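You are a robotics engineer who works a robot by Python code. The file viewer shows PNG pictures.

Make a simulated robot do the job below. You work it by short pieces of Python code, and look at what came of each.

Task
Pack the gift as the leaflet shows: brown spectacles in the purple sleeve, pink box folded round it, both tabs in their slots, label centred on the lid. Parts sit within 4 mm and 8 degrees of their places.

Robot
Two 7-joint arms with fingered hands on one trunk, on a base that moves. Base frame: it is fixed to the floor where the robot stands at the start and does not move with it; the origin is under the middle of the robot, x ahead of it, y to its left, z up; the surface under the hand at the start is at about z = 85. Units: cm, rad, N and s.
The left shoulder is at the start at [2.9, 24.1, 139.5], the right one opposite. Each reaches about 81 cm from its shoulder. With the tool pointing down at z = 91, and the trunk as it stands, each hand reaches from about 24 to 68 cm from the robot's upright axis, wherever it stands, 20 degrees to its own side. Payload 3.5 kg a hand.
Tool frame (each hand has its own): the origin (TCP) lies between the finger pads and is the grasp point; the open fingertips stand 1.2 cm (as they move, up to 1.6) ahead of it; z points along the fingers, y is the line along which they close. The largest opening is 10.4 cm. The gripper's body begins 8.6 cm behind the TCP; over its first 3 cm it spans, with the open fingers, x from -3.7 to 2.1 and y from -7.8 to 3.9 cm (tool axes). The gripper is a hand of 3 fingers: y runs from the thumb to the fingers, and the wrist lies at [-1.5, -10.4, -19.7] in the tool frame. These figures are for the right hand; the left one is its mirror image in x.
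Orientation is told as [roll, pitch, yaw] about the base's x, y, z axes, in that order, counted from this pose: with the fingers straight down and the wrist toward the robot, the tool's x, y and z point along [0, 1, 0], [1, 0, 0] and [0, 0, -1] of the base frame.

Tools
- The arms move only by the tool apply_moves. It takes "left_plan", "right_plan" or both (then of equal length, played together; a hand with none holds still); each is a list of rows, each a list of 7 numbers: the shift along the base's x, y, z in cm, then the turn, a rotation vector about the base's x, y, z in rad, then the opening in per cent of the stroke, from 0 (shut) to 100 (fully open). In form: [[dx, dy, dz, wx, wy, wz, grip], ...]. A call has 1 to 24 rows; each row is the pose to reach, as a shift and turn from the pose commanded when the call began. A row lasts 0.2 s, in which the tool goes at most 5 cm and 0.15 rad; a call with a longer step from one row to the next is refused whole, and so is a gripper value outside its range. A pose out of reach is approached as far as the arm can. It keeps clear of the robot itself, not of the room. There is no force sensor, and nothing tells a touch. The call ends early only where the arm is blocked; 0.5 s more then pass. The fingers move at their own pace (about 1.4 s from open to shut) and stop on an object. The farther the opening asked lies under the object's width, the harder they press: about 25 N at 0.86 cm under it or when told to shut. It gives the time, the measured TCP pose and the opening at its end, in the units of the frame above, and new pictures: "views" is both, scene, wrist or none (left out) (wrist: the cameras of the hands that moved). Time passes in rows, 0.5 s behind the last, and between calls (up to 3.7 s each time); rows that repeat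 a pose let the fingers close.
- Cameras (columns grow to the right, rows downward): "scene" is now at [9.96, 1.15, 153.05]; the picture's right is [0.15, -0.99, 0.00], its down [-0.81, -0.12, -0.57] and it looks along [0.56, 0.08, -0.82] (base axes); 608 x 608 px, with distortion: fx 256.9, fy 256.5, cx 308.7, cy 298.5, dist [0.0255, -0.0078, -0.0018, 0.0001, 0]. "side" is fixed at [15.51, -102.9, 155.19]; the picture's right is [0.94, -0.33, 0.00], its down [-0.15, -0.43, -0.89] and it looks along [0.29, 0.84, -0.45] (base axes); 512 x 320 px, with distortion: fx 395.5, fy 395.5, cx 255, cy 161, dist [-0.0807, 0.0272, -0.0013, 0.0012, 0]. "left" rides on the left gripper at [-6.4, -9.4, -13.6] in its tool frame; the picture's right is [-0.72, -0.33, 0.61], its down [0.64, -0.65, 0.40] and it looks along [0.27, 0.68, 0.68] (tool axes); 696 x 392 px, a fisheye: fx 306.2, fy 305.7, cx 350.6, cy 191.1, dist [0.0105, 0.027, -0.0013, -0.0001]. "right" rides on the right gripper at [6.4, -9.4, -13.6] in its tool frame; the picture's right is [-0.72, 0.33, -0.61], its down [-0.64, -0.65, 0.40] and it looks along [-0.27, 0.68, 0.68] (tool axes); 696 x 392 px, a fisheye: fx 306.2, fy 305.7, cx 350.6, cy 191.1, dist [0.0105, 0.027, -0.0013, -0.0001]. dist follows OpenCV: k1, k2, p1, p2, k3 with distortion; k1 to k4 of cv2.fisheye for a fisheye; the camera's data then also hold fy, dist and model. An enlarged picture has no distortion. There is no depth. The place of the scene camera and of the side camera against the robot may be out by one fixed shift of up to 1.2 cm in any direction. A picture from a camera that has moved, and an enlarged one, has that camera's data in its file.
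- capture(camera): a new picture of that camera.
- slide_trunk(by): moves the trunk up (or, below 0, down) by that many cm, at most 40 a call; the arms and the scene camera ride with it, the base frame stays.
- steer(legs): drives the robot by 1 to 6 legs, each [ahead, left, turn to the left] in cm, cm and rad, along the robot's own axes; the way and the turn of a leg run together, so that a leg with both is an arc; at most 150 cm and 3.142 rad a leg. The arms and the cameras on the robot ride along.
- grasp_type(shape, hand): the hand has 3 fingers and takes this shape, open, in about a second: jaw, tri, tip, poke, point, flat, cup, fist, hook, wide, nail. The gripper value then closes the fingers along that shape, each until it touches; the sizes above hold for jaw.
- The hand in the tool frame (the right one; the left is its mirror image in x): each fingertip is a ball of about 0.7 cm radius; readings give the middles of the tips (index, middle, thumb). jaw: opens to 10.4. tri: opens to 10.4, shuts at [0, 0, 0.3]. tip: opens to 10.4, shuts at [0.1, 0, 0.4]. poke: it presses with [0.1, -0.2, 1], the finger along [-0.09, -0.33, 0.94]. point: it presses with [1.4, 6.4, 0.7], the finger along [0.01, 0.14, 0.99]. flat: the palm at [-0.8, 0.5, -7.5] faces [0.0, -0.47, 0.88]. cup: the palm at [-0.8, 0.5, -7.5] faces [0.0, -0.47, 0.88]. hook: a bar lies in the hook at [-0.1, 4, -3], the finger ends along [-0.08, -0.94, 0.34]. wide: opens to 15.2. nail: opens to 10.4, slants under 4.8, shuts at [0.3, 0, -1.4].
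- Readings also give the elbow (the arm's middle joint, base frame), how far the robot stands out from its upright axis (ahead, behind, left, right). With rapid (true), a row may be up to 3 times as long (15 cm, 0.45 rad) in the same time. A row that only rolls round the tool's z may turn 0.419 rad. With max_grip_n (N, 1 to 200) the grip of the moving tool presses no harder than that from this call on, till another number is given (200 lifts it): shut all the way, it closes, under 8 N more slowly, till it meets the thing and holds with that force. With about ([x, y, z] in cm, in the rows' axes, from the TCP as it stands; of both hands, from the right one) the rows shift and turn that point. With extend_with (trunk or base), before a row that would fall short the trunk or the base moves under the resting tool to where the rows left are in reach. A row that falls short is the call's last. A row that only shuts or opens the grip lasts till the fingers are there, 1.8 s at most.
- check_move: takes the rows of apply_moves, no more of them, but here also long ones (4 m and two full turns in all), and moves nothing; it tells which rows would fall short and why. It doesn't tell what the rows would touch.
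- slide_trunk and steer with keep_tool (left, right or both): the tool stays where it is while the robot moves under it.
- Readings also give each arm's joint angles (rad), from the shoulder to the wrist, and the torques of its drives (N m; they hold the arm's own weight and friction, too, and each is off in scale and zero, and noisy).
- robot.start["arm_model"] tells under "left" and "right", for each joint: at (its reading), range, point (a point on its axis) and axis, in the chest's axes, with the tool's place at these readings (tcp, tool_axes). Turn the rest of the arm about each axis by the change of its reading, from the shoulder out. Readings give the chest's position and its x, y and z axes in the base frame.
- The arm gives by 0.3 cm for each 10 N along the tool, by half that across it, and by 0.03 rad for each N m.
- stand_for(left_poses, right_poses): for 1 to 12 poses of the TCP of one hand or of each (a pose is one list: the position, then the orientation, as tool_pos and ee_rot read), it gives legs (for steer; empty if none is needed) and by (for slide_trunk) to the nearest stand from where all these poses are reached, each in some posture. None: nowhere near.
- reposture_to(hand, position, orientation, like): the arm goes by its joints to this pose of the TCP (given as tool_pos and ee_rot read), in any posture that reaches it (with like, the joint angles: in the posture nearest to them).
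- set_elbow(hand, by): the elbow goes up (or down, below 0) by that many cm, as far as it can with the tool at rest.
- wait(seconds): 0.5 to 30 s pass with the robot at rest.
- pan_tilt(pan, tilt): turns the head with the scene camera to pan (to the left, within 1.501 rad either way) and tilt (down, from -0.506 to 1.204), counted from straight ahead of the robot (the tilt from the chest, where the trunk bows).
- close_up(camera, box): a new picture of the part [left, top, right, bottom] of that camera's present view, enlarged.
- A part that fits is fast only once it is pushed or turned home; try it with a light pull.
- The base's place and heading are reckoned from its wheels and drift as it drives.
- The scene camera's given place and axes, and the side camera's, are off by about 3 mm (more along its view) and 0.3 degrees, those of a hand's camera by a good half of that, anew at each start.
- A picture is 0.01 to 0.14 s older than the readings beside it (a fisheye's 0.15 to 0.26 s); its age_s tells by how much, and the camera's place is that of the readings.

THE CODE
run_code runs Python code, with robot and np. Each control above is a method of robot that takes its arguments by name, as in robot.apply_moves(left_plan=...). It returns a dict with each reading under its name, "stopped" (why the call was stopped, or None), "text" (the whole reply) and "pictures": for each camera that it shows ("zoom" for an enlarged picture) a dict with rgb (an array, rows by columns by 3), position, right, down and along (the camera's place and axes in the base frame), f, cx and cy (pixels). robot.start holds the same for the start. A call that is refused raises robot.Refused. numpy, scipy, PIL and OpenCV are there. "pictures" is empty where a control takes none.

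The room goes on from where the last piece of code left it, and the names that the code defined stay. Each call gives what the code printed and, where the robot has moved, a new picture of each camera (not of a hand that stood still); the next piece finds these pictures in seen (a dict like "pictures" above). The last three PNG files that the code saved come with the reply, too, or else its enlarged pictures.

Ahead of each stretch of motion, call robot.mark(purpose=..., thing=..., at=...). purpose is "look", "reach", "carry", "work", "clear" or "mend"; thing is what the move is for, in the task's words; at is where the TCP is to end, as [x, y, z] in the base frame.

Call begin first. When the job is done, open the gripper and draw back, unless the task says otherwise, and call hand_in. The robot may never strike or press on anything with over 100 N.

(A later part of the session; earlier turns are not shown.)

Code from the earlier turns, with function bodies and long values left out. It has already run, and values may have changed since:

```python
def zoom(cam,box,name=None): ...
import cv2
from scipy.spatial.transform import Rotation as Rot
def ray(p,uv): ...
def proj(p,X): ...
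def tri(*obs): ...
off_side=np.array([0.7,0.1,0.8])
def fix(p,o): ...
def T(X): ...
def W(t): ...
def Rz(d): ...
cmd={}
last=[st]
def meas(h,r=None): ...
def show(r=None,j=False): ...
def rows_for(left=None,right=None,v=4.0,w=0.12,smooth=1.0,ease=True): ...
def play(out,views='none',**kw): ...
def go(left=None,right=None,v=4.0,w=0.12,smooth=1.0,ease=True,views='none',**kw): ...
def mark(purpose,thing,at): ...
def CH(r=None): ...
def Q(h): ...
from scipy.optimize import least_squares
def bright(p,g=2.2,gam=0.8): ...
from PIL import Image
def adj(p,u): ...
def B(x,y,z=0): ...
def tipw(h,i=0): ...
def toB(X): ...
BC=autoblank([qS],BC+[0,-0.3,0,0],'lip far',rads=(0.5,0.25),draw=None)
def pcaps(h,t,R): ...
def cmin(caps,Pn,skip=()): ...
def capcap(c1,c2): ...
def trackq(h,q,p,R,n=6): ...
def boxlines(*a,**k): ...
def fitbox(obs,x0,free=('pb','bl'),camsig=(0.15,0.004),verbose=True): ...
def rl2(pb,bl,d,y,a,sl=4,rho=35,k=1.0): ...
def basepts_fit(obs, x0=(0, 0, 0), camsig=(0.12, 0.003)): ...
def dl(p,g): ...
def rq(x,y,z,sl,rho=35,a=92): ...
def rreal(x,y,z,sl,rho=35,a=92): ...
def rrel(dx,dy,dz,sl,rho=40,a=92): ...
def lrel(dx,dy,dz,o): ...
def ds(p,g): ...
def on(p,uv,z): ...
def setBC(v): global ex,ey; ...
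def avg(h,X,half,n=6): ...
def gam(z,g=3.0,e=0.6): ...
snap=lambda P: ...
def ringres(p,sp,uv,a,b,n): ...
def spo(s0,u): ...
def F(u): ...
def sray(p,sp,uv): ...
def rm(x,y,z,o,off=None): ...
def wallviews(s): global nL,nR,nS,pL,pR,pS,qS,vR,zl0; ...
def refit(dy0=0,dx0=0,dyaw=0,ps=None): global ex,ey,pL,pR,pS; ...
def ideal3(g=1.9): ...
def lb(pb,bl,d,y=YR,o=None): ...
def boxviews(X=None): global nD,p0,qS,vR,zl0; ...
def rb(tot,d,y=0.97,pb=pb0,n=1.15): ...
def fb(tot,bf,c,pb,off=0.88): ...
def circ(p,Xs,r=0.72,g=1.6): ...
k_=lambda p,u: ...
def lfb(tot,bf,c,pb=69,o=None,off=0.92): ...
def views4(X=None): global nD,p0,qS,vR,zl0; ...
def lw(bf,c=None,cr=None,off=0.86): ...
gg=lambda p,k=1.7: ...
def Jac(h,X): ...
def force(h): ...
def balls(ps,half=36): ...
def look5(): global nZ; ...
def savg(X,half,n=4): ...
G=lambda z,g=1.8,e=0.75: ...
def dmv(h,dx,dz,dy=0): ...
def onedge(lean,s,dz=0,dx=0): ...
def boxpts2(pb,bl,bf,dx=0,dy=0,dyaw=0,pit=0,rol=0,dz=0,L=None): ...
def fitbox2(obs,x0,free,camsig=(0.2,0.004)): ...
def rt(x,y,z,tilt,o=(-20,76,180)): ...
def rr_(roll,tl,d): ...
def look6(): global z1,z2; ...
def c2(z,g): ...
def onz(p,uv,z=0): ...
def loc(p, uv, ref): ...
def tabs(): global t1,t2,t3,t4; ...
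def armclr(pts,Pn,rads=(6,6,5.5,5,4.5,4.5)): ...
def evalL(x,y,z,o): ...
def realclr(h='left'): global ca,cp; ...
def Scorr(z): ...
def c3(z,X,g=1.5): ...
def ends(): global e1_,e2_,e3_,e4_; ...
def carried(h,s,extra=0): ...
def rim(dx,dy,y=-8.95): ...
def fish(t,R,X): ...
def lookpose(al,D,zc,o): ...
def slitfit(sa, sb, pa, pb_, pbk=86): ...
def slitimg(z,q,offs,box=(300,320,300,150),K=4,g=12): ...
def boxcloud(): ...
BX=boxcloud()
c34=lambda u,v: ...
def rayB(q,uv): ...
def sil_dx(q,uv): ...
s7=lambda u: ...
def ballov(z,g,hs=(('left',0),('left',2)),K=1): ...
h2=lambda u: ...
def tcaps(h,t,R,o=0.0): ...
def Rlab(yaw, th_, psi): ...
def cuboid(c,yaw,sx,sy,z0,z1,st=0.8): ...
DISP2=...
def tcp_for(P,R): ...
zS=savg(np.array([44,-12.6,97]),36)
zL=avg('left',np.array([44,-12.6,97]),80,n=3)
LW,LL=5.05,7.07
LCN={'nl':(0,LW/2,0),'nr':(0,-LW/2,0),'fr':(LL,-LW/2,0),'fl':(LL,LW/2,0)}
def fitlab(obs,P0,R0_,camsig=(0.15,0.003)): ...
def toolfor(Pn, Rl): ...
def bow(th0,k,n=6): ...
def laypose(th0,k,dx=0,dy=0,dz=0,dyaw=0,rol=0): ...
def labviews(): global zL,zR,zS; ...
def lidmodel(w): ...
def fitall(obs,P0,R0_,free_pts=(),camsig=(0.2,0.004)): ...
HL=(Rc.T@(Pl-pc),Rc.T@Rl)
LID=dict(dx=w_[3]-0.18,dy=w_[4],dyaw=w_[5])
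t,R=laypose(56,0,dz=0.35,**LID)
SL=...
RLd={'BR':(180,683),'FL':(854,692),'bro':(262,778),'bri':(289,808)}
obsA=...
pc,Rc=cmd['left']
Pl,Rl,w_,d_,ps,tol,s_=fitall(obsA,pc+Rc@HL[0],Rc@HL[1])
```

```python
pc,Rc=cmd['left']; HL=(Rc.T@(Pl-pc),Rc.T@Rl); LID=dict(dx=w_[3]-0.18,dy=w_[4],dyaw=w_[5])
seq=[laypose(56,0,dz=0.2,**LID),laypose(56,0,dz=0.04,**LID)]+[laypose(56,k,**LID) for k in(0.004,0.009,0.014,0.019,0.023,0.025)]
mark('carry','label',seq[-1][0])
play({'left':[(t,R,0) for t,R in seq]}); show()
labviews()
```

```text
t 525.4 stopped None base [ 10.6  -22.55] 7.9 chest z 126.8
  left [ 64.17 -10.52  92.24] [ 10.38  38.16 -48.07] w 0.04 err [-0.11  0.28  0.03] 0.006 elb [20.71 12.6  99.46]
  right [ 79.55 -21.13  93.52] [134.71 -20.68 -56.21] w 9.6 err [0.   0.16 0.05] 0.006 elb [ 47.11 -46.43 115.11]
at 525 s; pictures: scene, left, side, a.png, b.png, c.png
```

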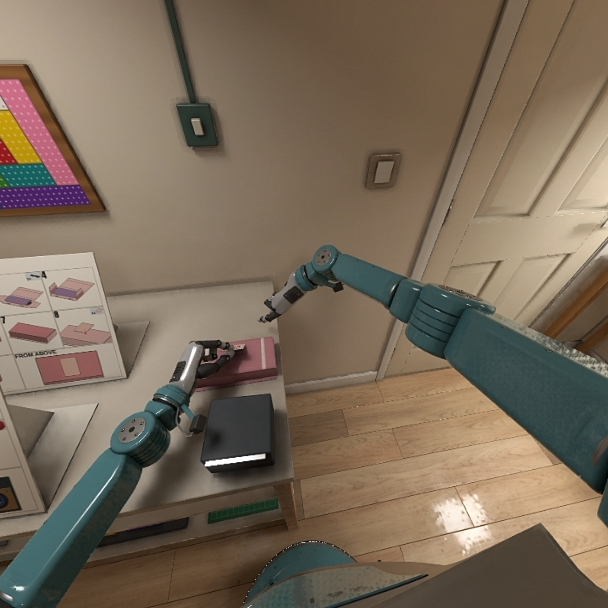

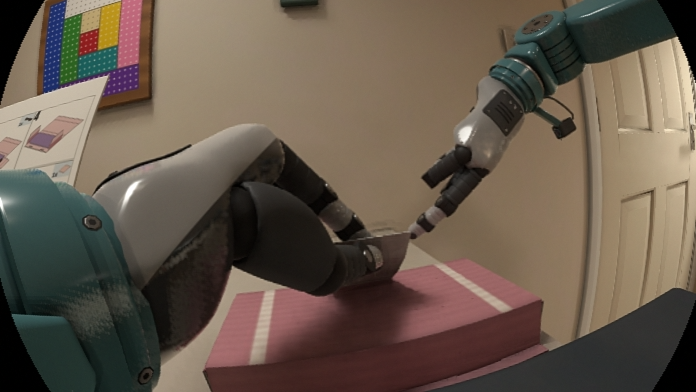

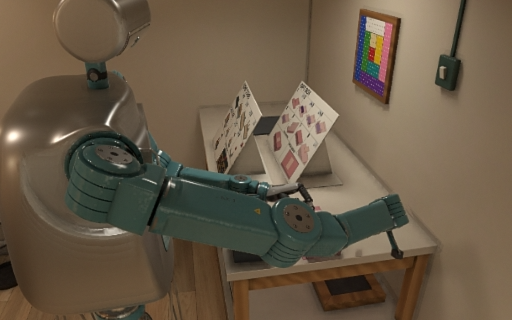

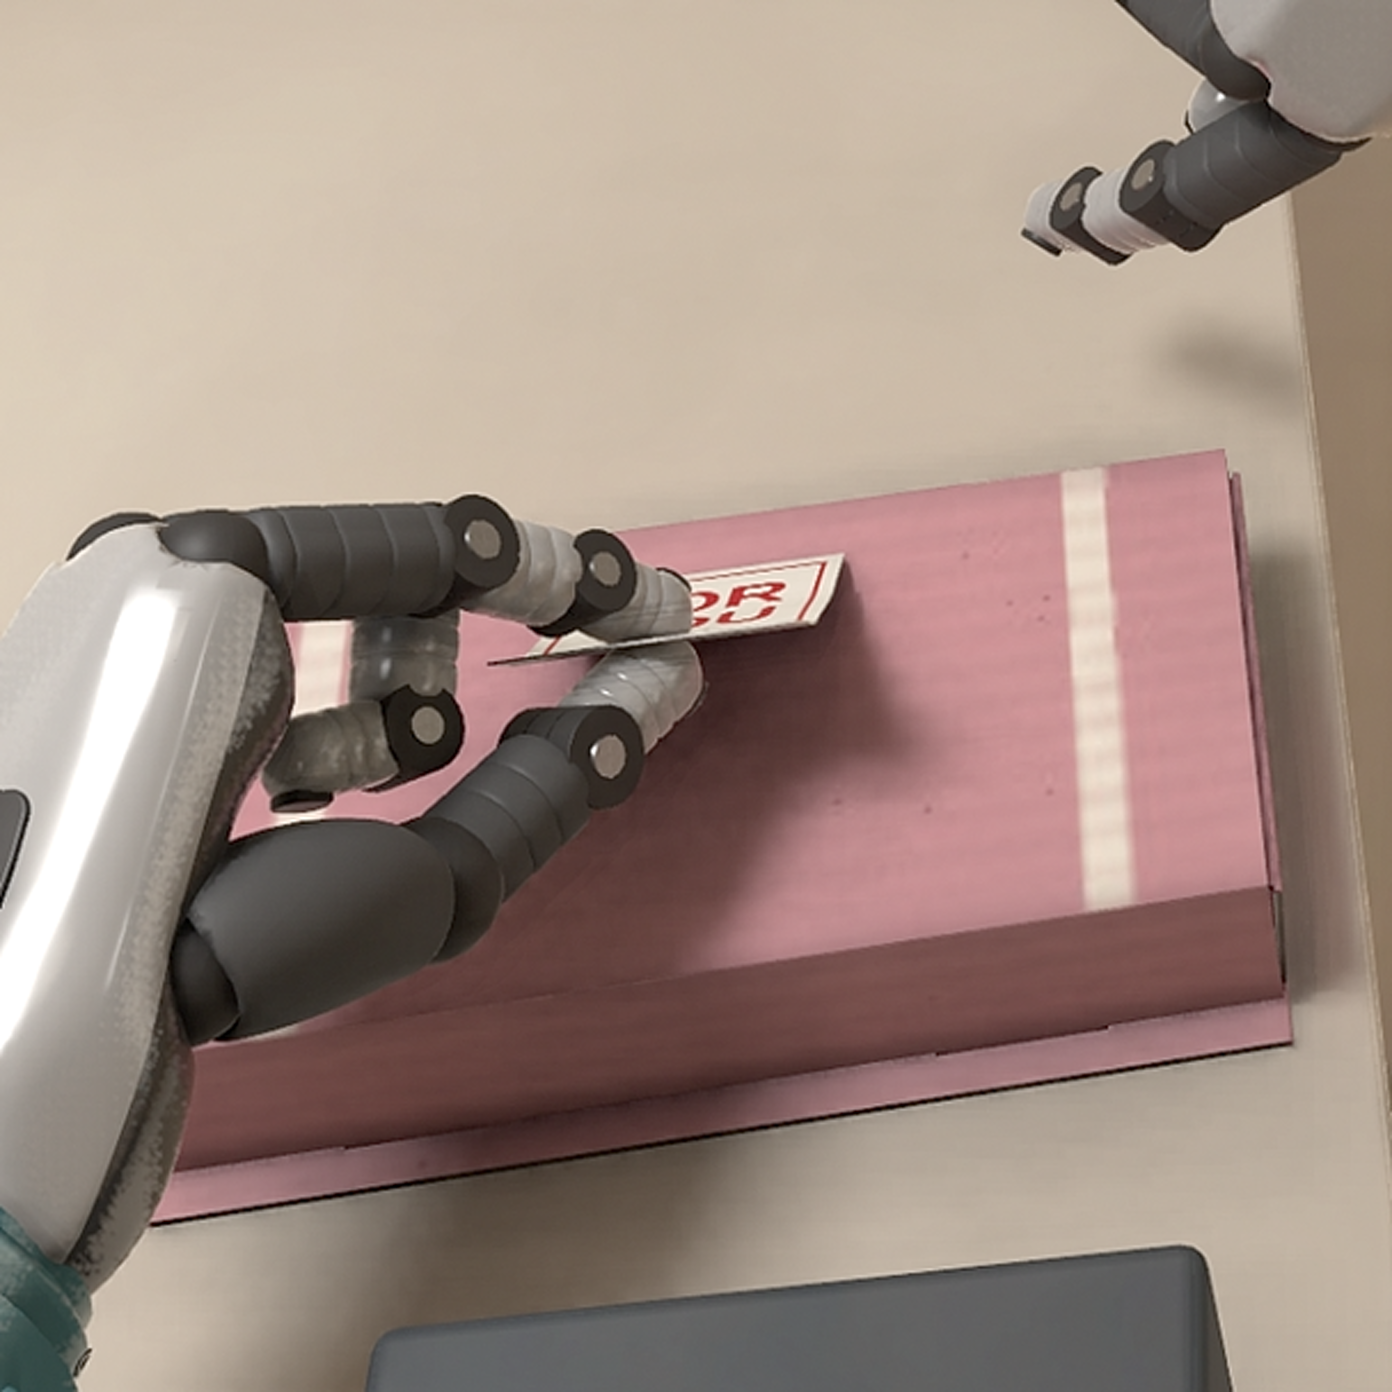

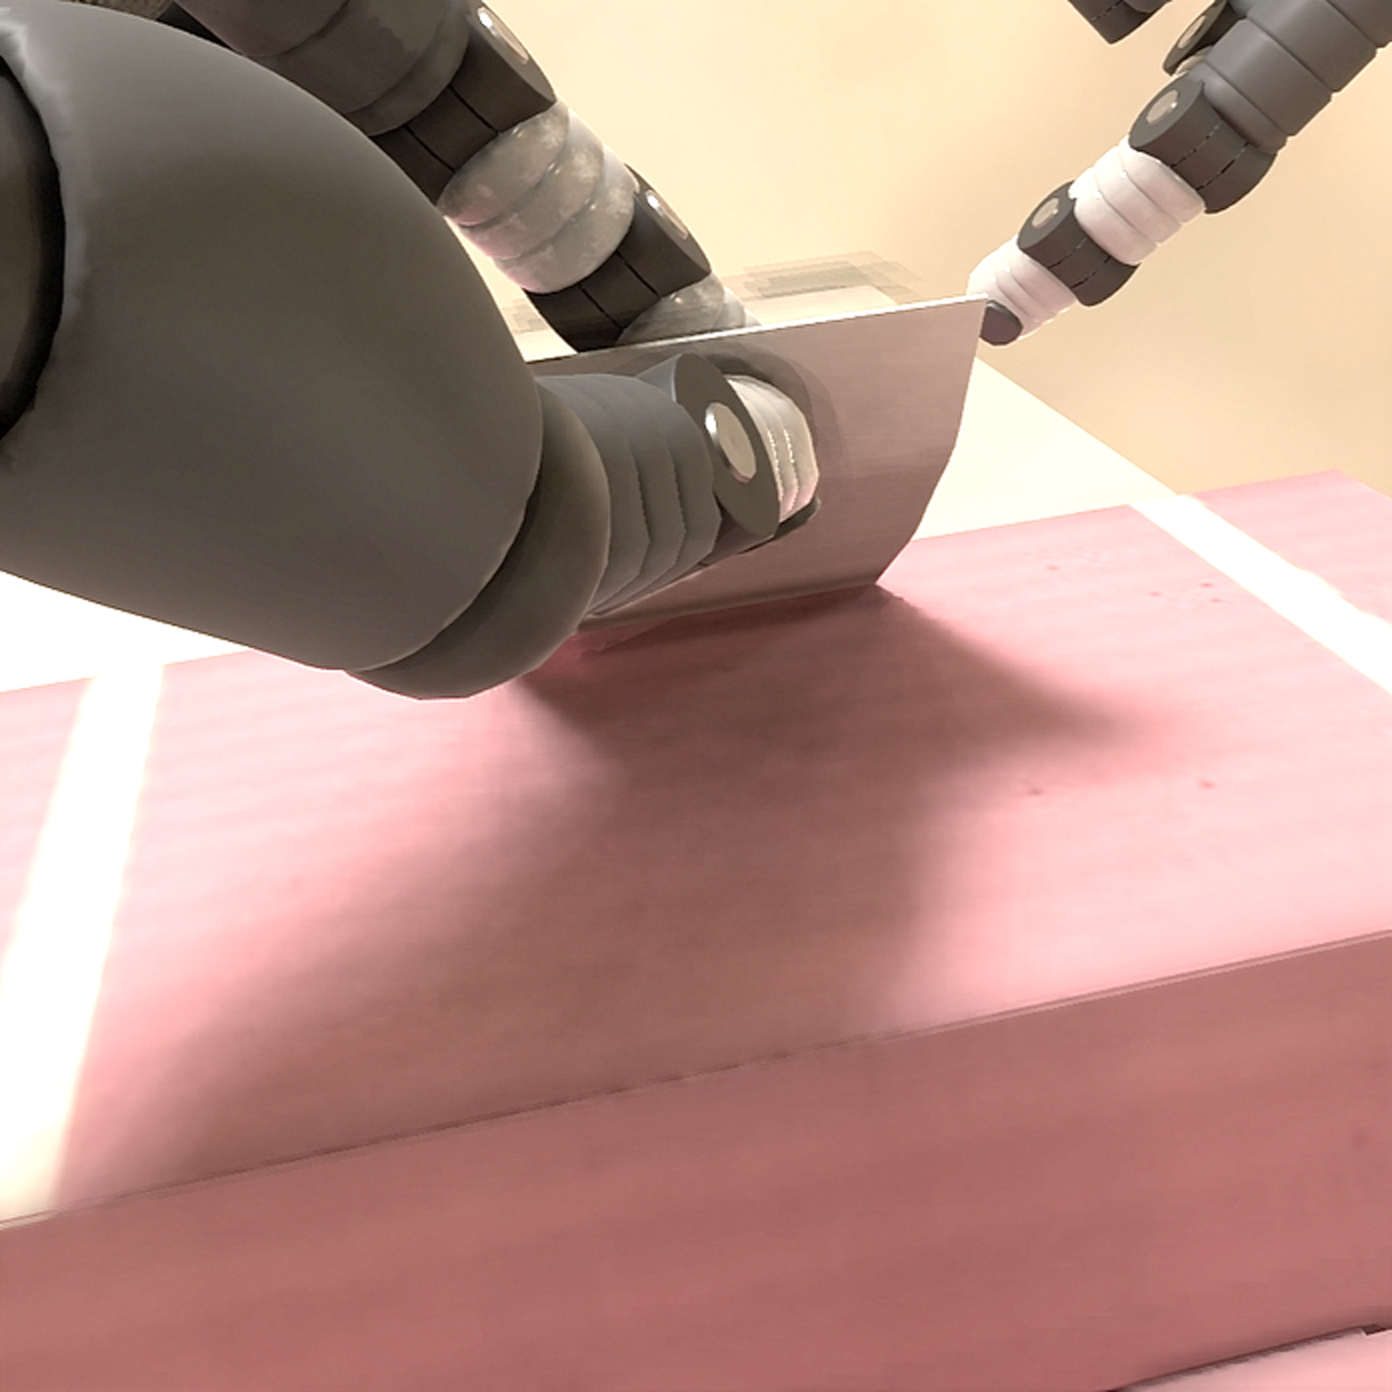

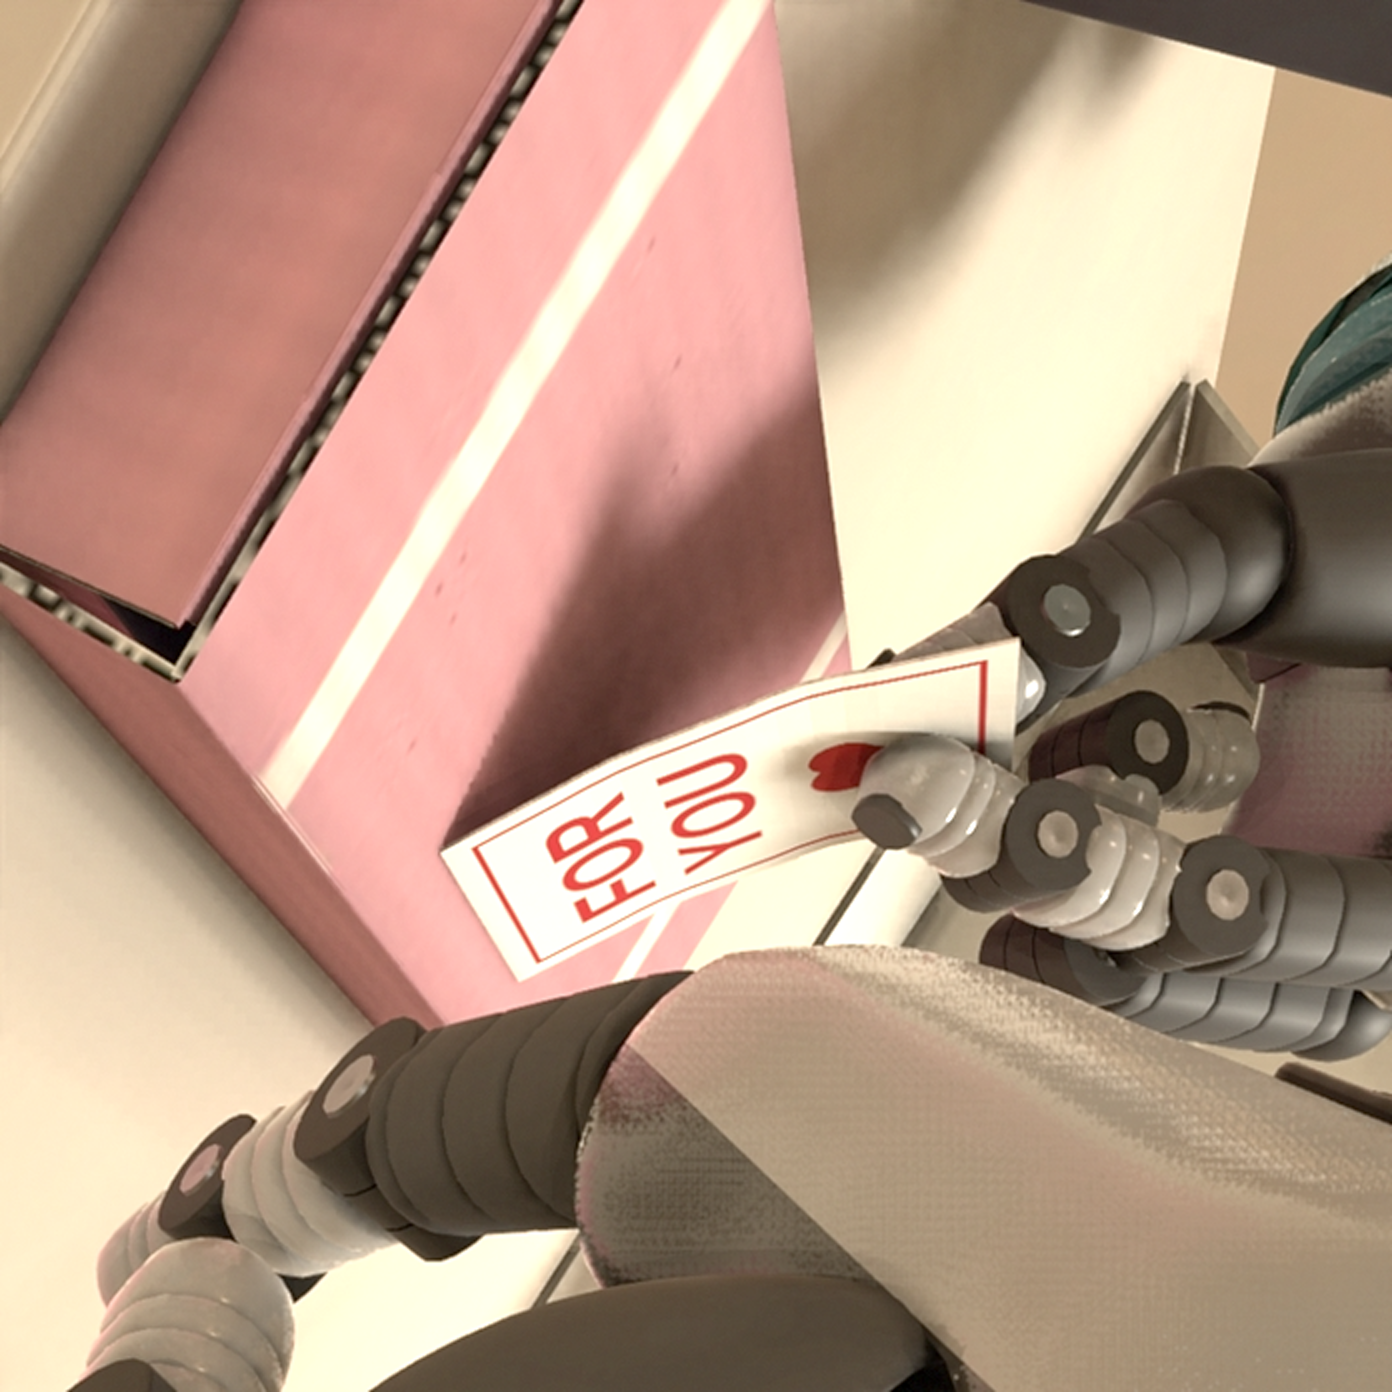

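```python
psS,psR=ps[0],ps[2]
def onlid(p,uv,z=3.22): return tol(onz(p,h2(uv),z))
print('scene fr',onlid(psS,(843,553)),' right fr',onlid(psR,(441,852)),' right fl',onlid(psR,(521,981)))
X,r=tri(k_(psS,h2((843,553))),k_(psR,h2((441,852)))); print('fr tri',tol(T(X)),r)
X,r=tri(k_(psS,h2((815,624))),k_(psR,h2((1019,638)))); print('nr tri',tol(T(X)),r)
# right edge profile from the right camera on the plane y=-2.47
for uv in((441,852),(520,806),(600,764),(700,722),(800,684),(900,660),(1019,638)):
    o=tol(T(psR['position'])); d=tol(T(psR['position']+ray(*k_(psR,h2(uv)))[0]))-o; print((o+d*(-2.44-o[1])/d[1]).round(2))
print(bow(56,0.025))
```

```text
scene fr [ 3.64 -2.45  0.02]  right fr [ 3.57 -2.38  0.02]  right fl [3.58 2.75 0.02]
fr tri [ 3.59 -2.46  0.06] [0.01 0.01]
nr tri [-1.47 -2.69  4.84] [0.12 0.12]
[ 3.58 -2.44  0.05]
[ 2.65 -2.44  0.64]
[ 1.77 -2.44  1.26]
[ 0.82 -2.44  2.09]
[-0.05 -2.44  2.91]
[-0.75 -2.44  3.8 ]
[-1.48 -2.44  4.87]
(np.float64(5.030913962169546), np.float64(4.895480281807026), array([56.  , 49.74, 44.57, 40.6 , 37.91, 36.55]))
at 525 s; pictures: none, as the robot has not moved
```

```python
z=zoom('scene',[20,290,130,400]); Image.fromarray(bright(z,1.2)).resize((1100,1100),Image.BICUBIC).save('a.png')
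cp,ca=CH(); tl,Rl_=laypose(56,0.045,**LID); LCaps=tcaps('left',tl,Rl_,0.5)
D,h_,ths=bow(56,0.045); seg=LL/6; xs=np.r_[0,np.cumsum(seg*np.cos(np.radians(ths)))]; zs_=h_-np.r_[0,np.cumsum(seg*np.sin(np.radians(ths)))]
CX=w_[3]; print(ths,xs-D+3.535,zs_)
LABB=np.array([B(CX+3.535-D+x,y,3.2+z) for x,z in zip(np.interp(np.arange(0,5.01,0.25),range(7),xs),np.interp(np.arange(0,5.01,0.25),range(7),zs_)) for y in np.linspace(-2.5,2.5,11)])
res=[]
for az in(40,55,70,85,100):
    for sl in(50,60,70,80):
        for rho in(140,160,180,200,220,240,270):
            t,R,_=rm(CX+2.9,0,3.9,(az,sl,rho)); ang=np.degrees(np.linalg.norm(Rot.from_matrix(R@cmd['right'][1].T).as_rotvec()))
            if ang>75: continue
            q,e,m,pts,_=trackq('right',Q('right'),t,R,n=3); c=pcaps('right',t,R)
            if e<0.05: res.append((round(ang),az,sl,rho,round(m,2),float(capcap(c,LCaps)[0]),float(cmin(c,LABB)[0]),float(cmin(c[1:],BX)[0]),float(cmin(c,DISP2)[0])))
for r in sorted(res)[:30]: print(r)
```

```text
[56.   42.5  31.23 22.56 16.7  13.75] [-2.36 -1.7  -0.83  0.17  1.26  2.39  3.54] [3.45 2.48 1.68 1.07 0.62 0.28 0.  ]
(15, 40, 50, 160, np.float64(0.49), 0.8, 0.0, 2.7, 11.0)
(25, 40, 50, 140, np.float64(0.32), 0.7, 0.0, 3.1, 10.9)
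(25, 40, 50, 180, np.float64(0.64), 0.8, -0.0, 2.0, 11.0)
(32, 40, 60, 180, np.float64(0.46), 1.0, -0.0, 2.4, 12.2)
(35, 55, 50, 200, np.float64(0.4), 1.4, -0.0, 1.3, 12.1)
(43, 40, 50, 200, np.float64(0.76), 0.7, -0.1, 1.3, 10.9)
(47, 40, 60, 200, np.float64(0.68), 0.9, -0.1, 1.8, 12.1)
(53, 40, 70, 200, np.float64(0.53), 1.0, -0.1, 2.3, 13.2)
(53, 55, 50, 220, np.float64(0.66), 1.4, -0.1, 0.2, 12.0)
(55, 55, 60, 220, np.float64(0.63), 1.5, -0.1, 1.1, 12.9)
(59, 55, 70, 220, np.float64(0.52), 1.4, -0.1, 1.9, 13.6)
(62, 40, 50, 220, np.float64(0.85), 0.7, -0.1, 0.1, 9.2)
(65, 40, 60, 220, np.float64(0.81), 0.9, -0.1, 1.0, 9.7)
(65, 70, 60, 240, np.float64(0.44), 1.9, -0.1, 0.4, 13.8)
(66, 70, 70, 240, np.float64(0.42), 1.8, -0.1, 1.5, 14.1)
(69, 40, 70, 220, np.float64(0.73), 1.0, -0.1, 1.9, 10.9)
(72, 55, 50, 240, np.float64(0.75), 1.4, -0.1, -0.7, 9.8)
(73, 55, 60, 240, np.float64(0.79), 1.4, -0.1, 0.4, 9.8)
(74, 40, 80, 220, np.float64(0.61), 1.2, -0.1, 2.5, 12.9)
at 525 s; pictures: a.png
```

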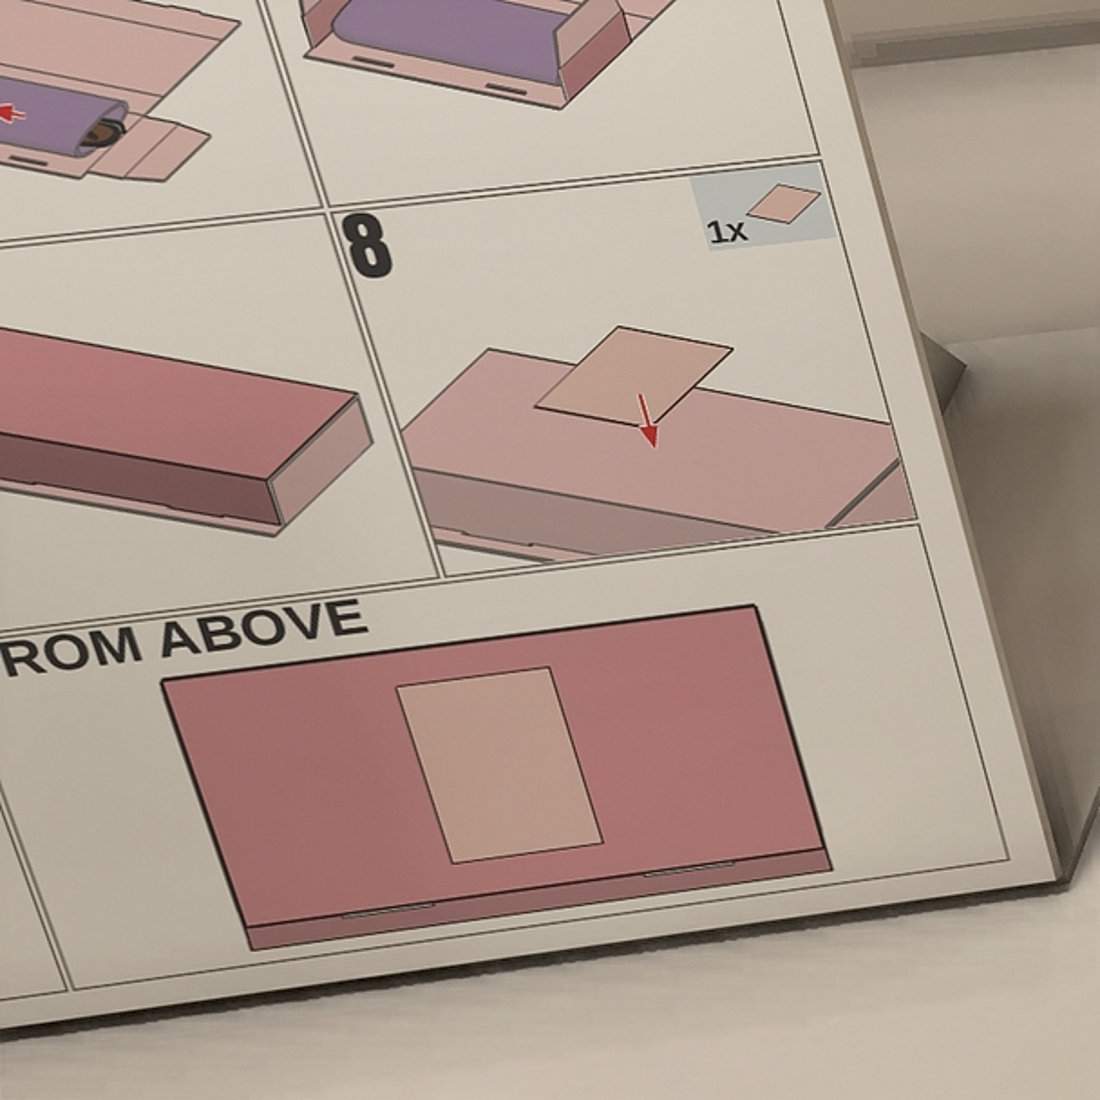

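```python
Hh=cv2.getPerspectiveTransform(np.float32([(162,681),(756,605),(823,848),(244,926)]),np.float32([(4.87,9.72),(4.87,-9.72),(-4.87,-9.72),(-4.87,9.72)]))
print(cv2.perspectiveTransform(np.float32([[(396,687),(549,667),(603,842),(453,864)]]),Hh)[0].round(2))
OR_=(50,50,190)
outR=rows_for(right=[rm(7.2,-4.0,5.9,(45,42,175)),rm(CX+3.0,-0.1,5.1,OR_)],v=1.6,w=0.08,smooth=1.0); n=len(outR['right'])
ks=0.025+0.017*np.clip(np.linspace(0,1.25,n+1)[1:],0,1)
out={'right':outR['right'],'left':[laypose(56,k,**LID)+(0,) for k in ks]}
print(n,min(capcap(pcaps('right',a[0],a[1]),tcaps('left',b[0],b[1]))[0] for a,b in zip(out['right'],out['left'])),min(cmin(pcaps('right',a[0],a[1]),BX)[0] for a in out['right']))
print(cmin(tcaps('left',*out['left'][-1][:2]),DISP2),cmin(tcaps('left',*out['left'][-1][:2]),BX))
mark('work','label',out['right'][-1][0])
play(out); show(); print(toB(tipw('right')))
labviews()
```

```text
[[ 3.52  2.49]
 [ 3.53 -2.54]
 [-3.47 -2.61]
 [-3.55  2.43]]
9 1.8 1.1
(np.float64(1.7), 'cam') (np.float64(1.3), 't2')
t 527.5 stopped None base [ 10.6  -22.55] 7.9 chest z 126.8
  left [ 63.42 -10.54  91.06] [ 10.49  38.04 -48.19] w 0.02 err [-0.09  0.28  0.04] 0.004 elb [19.1  11.39 98.6 ]
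  right [ 73.25 -15.36  90.83] [127.14   0.34 -39.82] w 9.6 err [ 0.05  0.03 -0.05] 0.003 elb [ 46.74 -44.14 113.64]
[ 3.53 -0.21  5.  ]
at 528 s; pictures: scene, right, left, side, a.png, b.png, c.png
```

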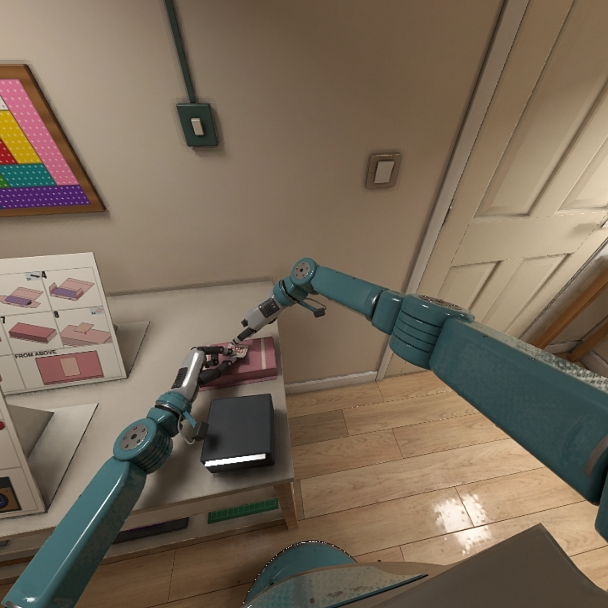

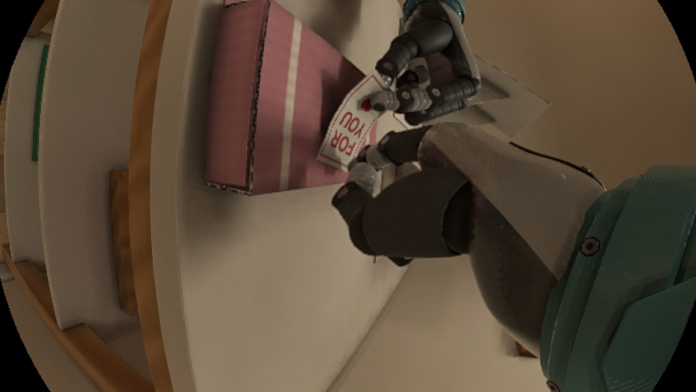

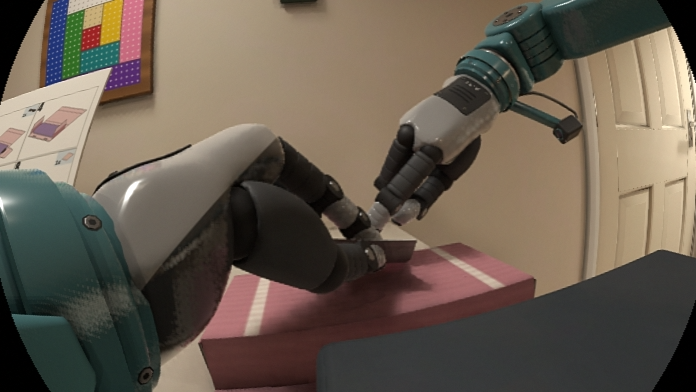

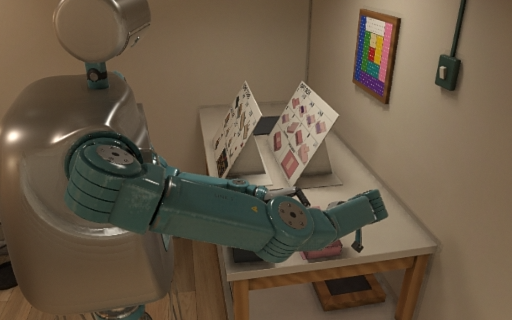

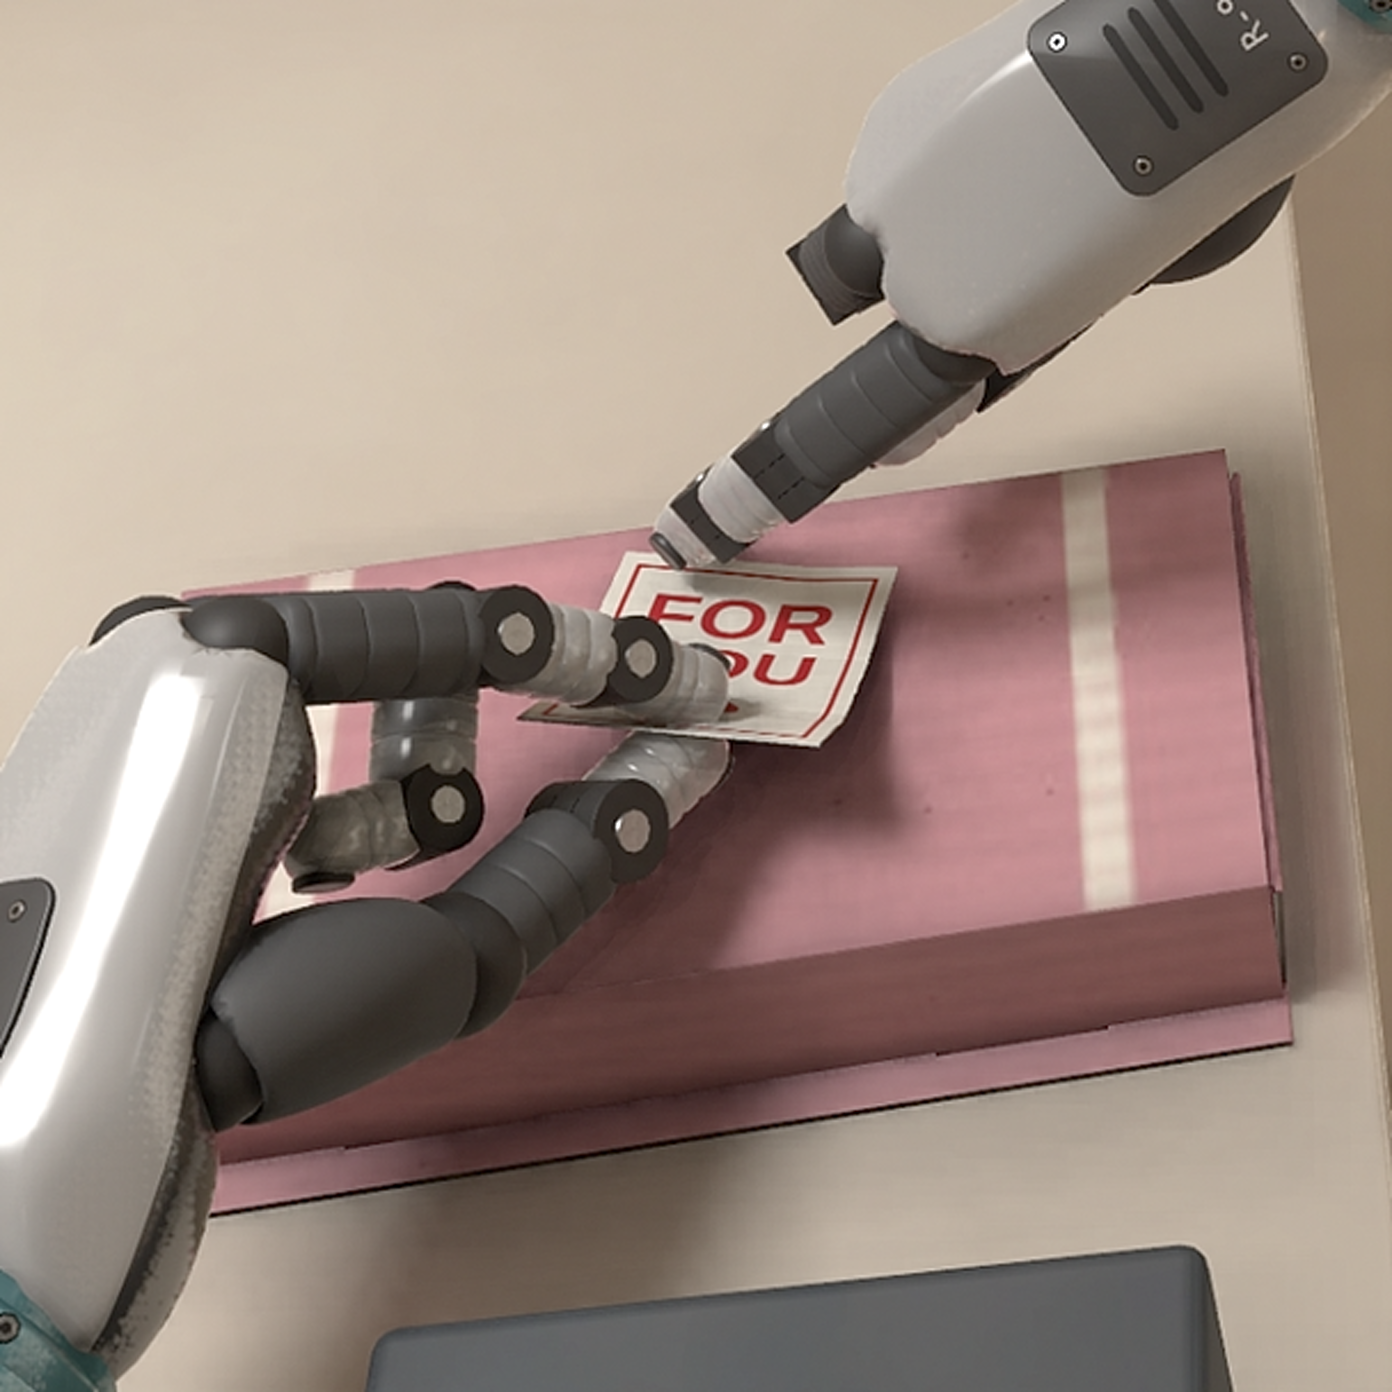

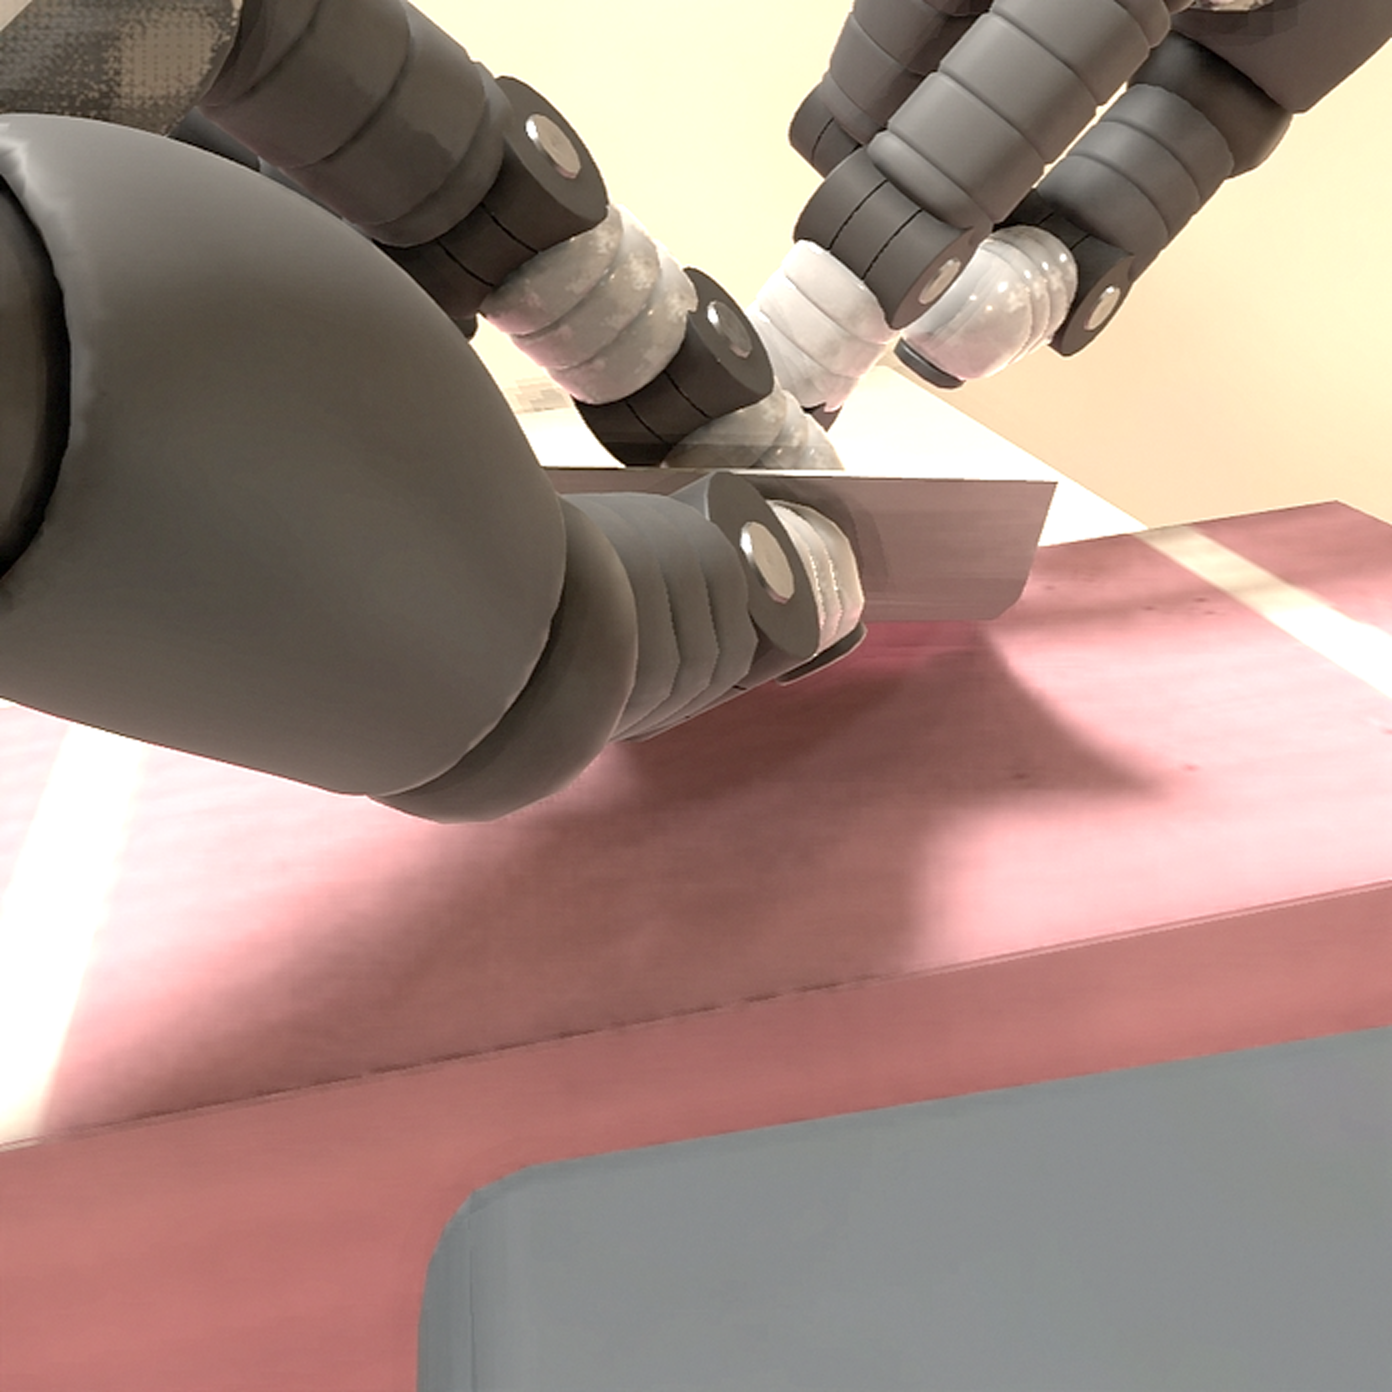

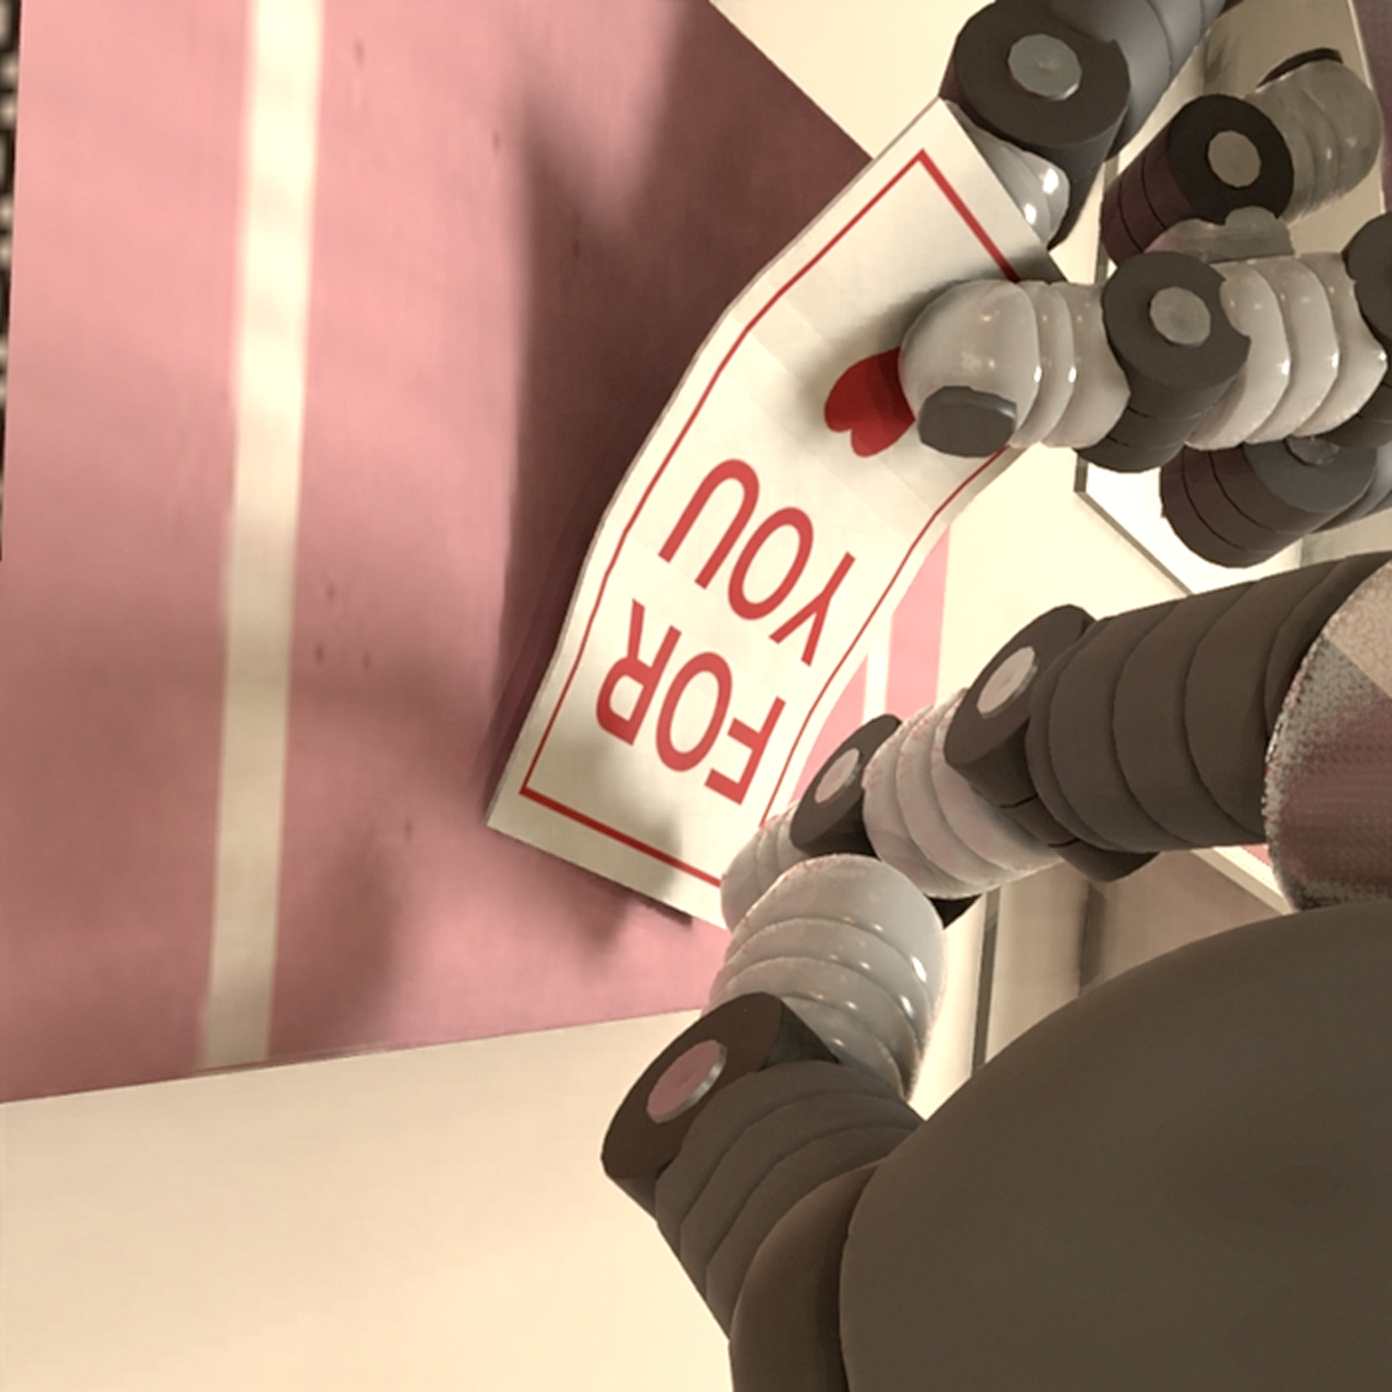

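```python
zR2=avg('right',B(1,-3,3.5),135,n=3); Image.fromarray(cv2.resize(gam(zR2,2.0,0.75),(1392,1392),interpolation=cv2.INTER_CUBIC)).save('c.png')
p0=fix(robot.capture(camera='side')['pictures']['side'],off_side); u=proj(p0,W(B(1,0,4)))[0]
nD=fix(zoom('side',[int(u[0]-40),int(u[1]-25),int(u[0]+40),int(u[1]+25)]),off_side); Image.fromarray(bright(nD,1.6)).resize((1024,640),Image.BICUBIC).save('b.png')
for k,uv in dict(fr=(897,567),fl=(626,551)).items(): print(k,[onlid(psS,uv,3.2+z).round(2) for z in(0,0.3,0.6)])
print(last[0]['left_fingertips'])
```

```text
fr [array([ 3.15, -3.44,  0.  ]), array([ 2.91, -3.48,  0.3 ]), array([ 2.68, -3.53,  0.6 ])]
fl [array([4.43, 1.58, 0.  ]), array([4.18, 1.51, 0.3 ]), array([3.94, 1.44, 0.6 ])]
[[-0.5, 0.39, 0.43], [0.87, -0.32, -5.82], [-0.2, -0.48, 0.27]]
at 528 s; pictures: c.png, b.png
```

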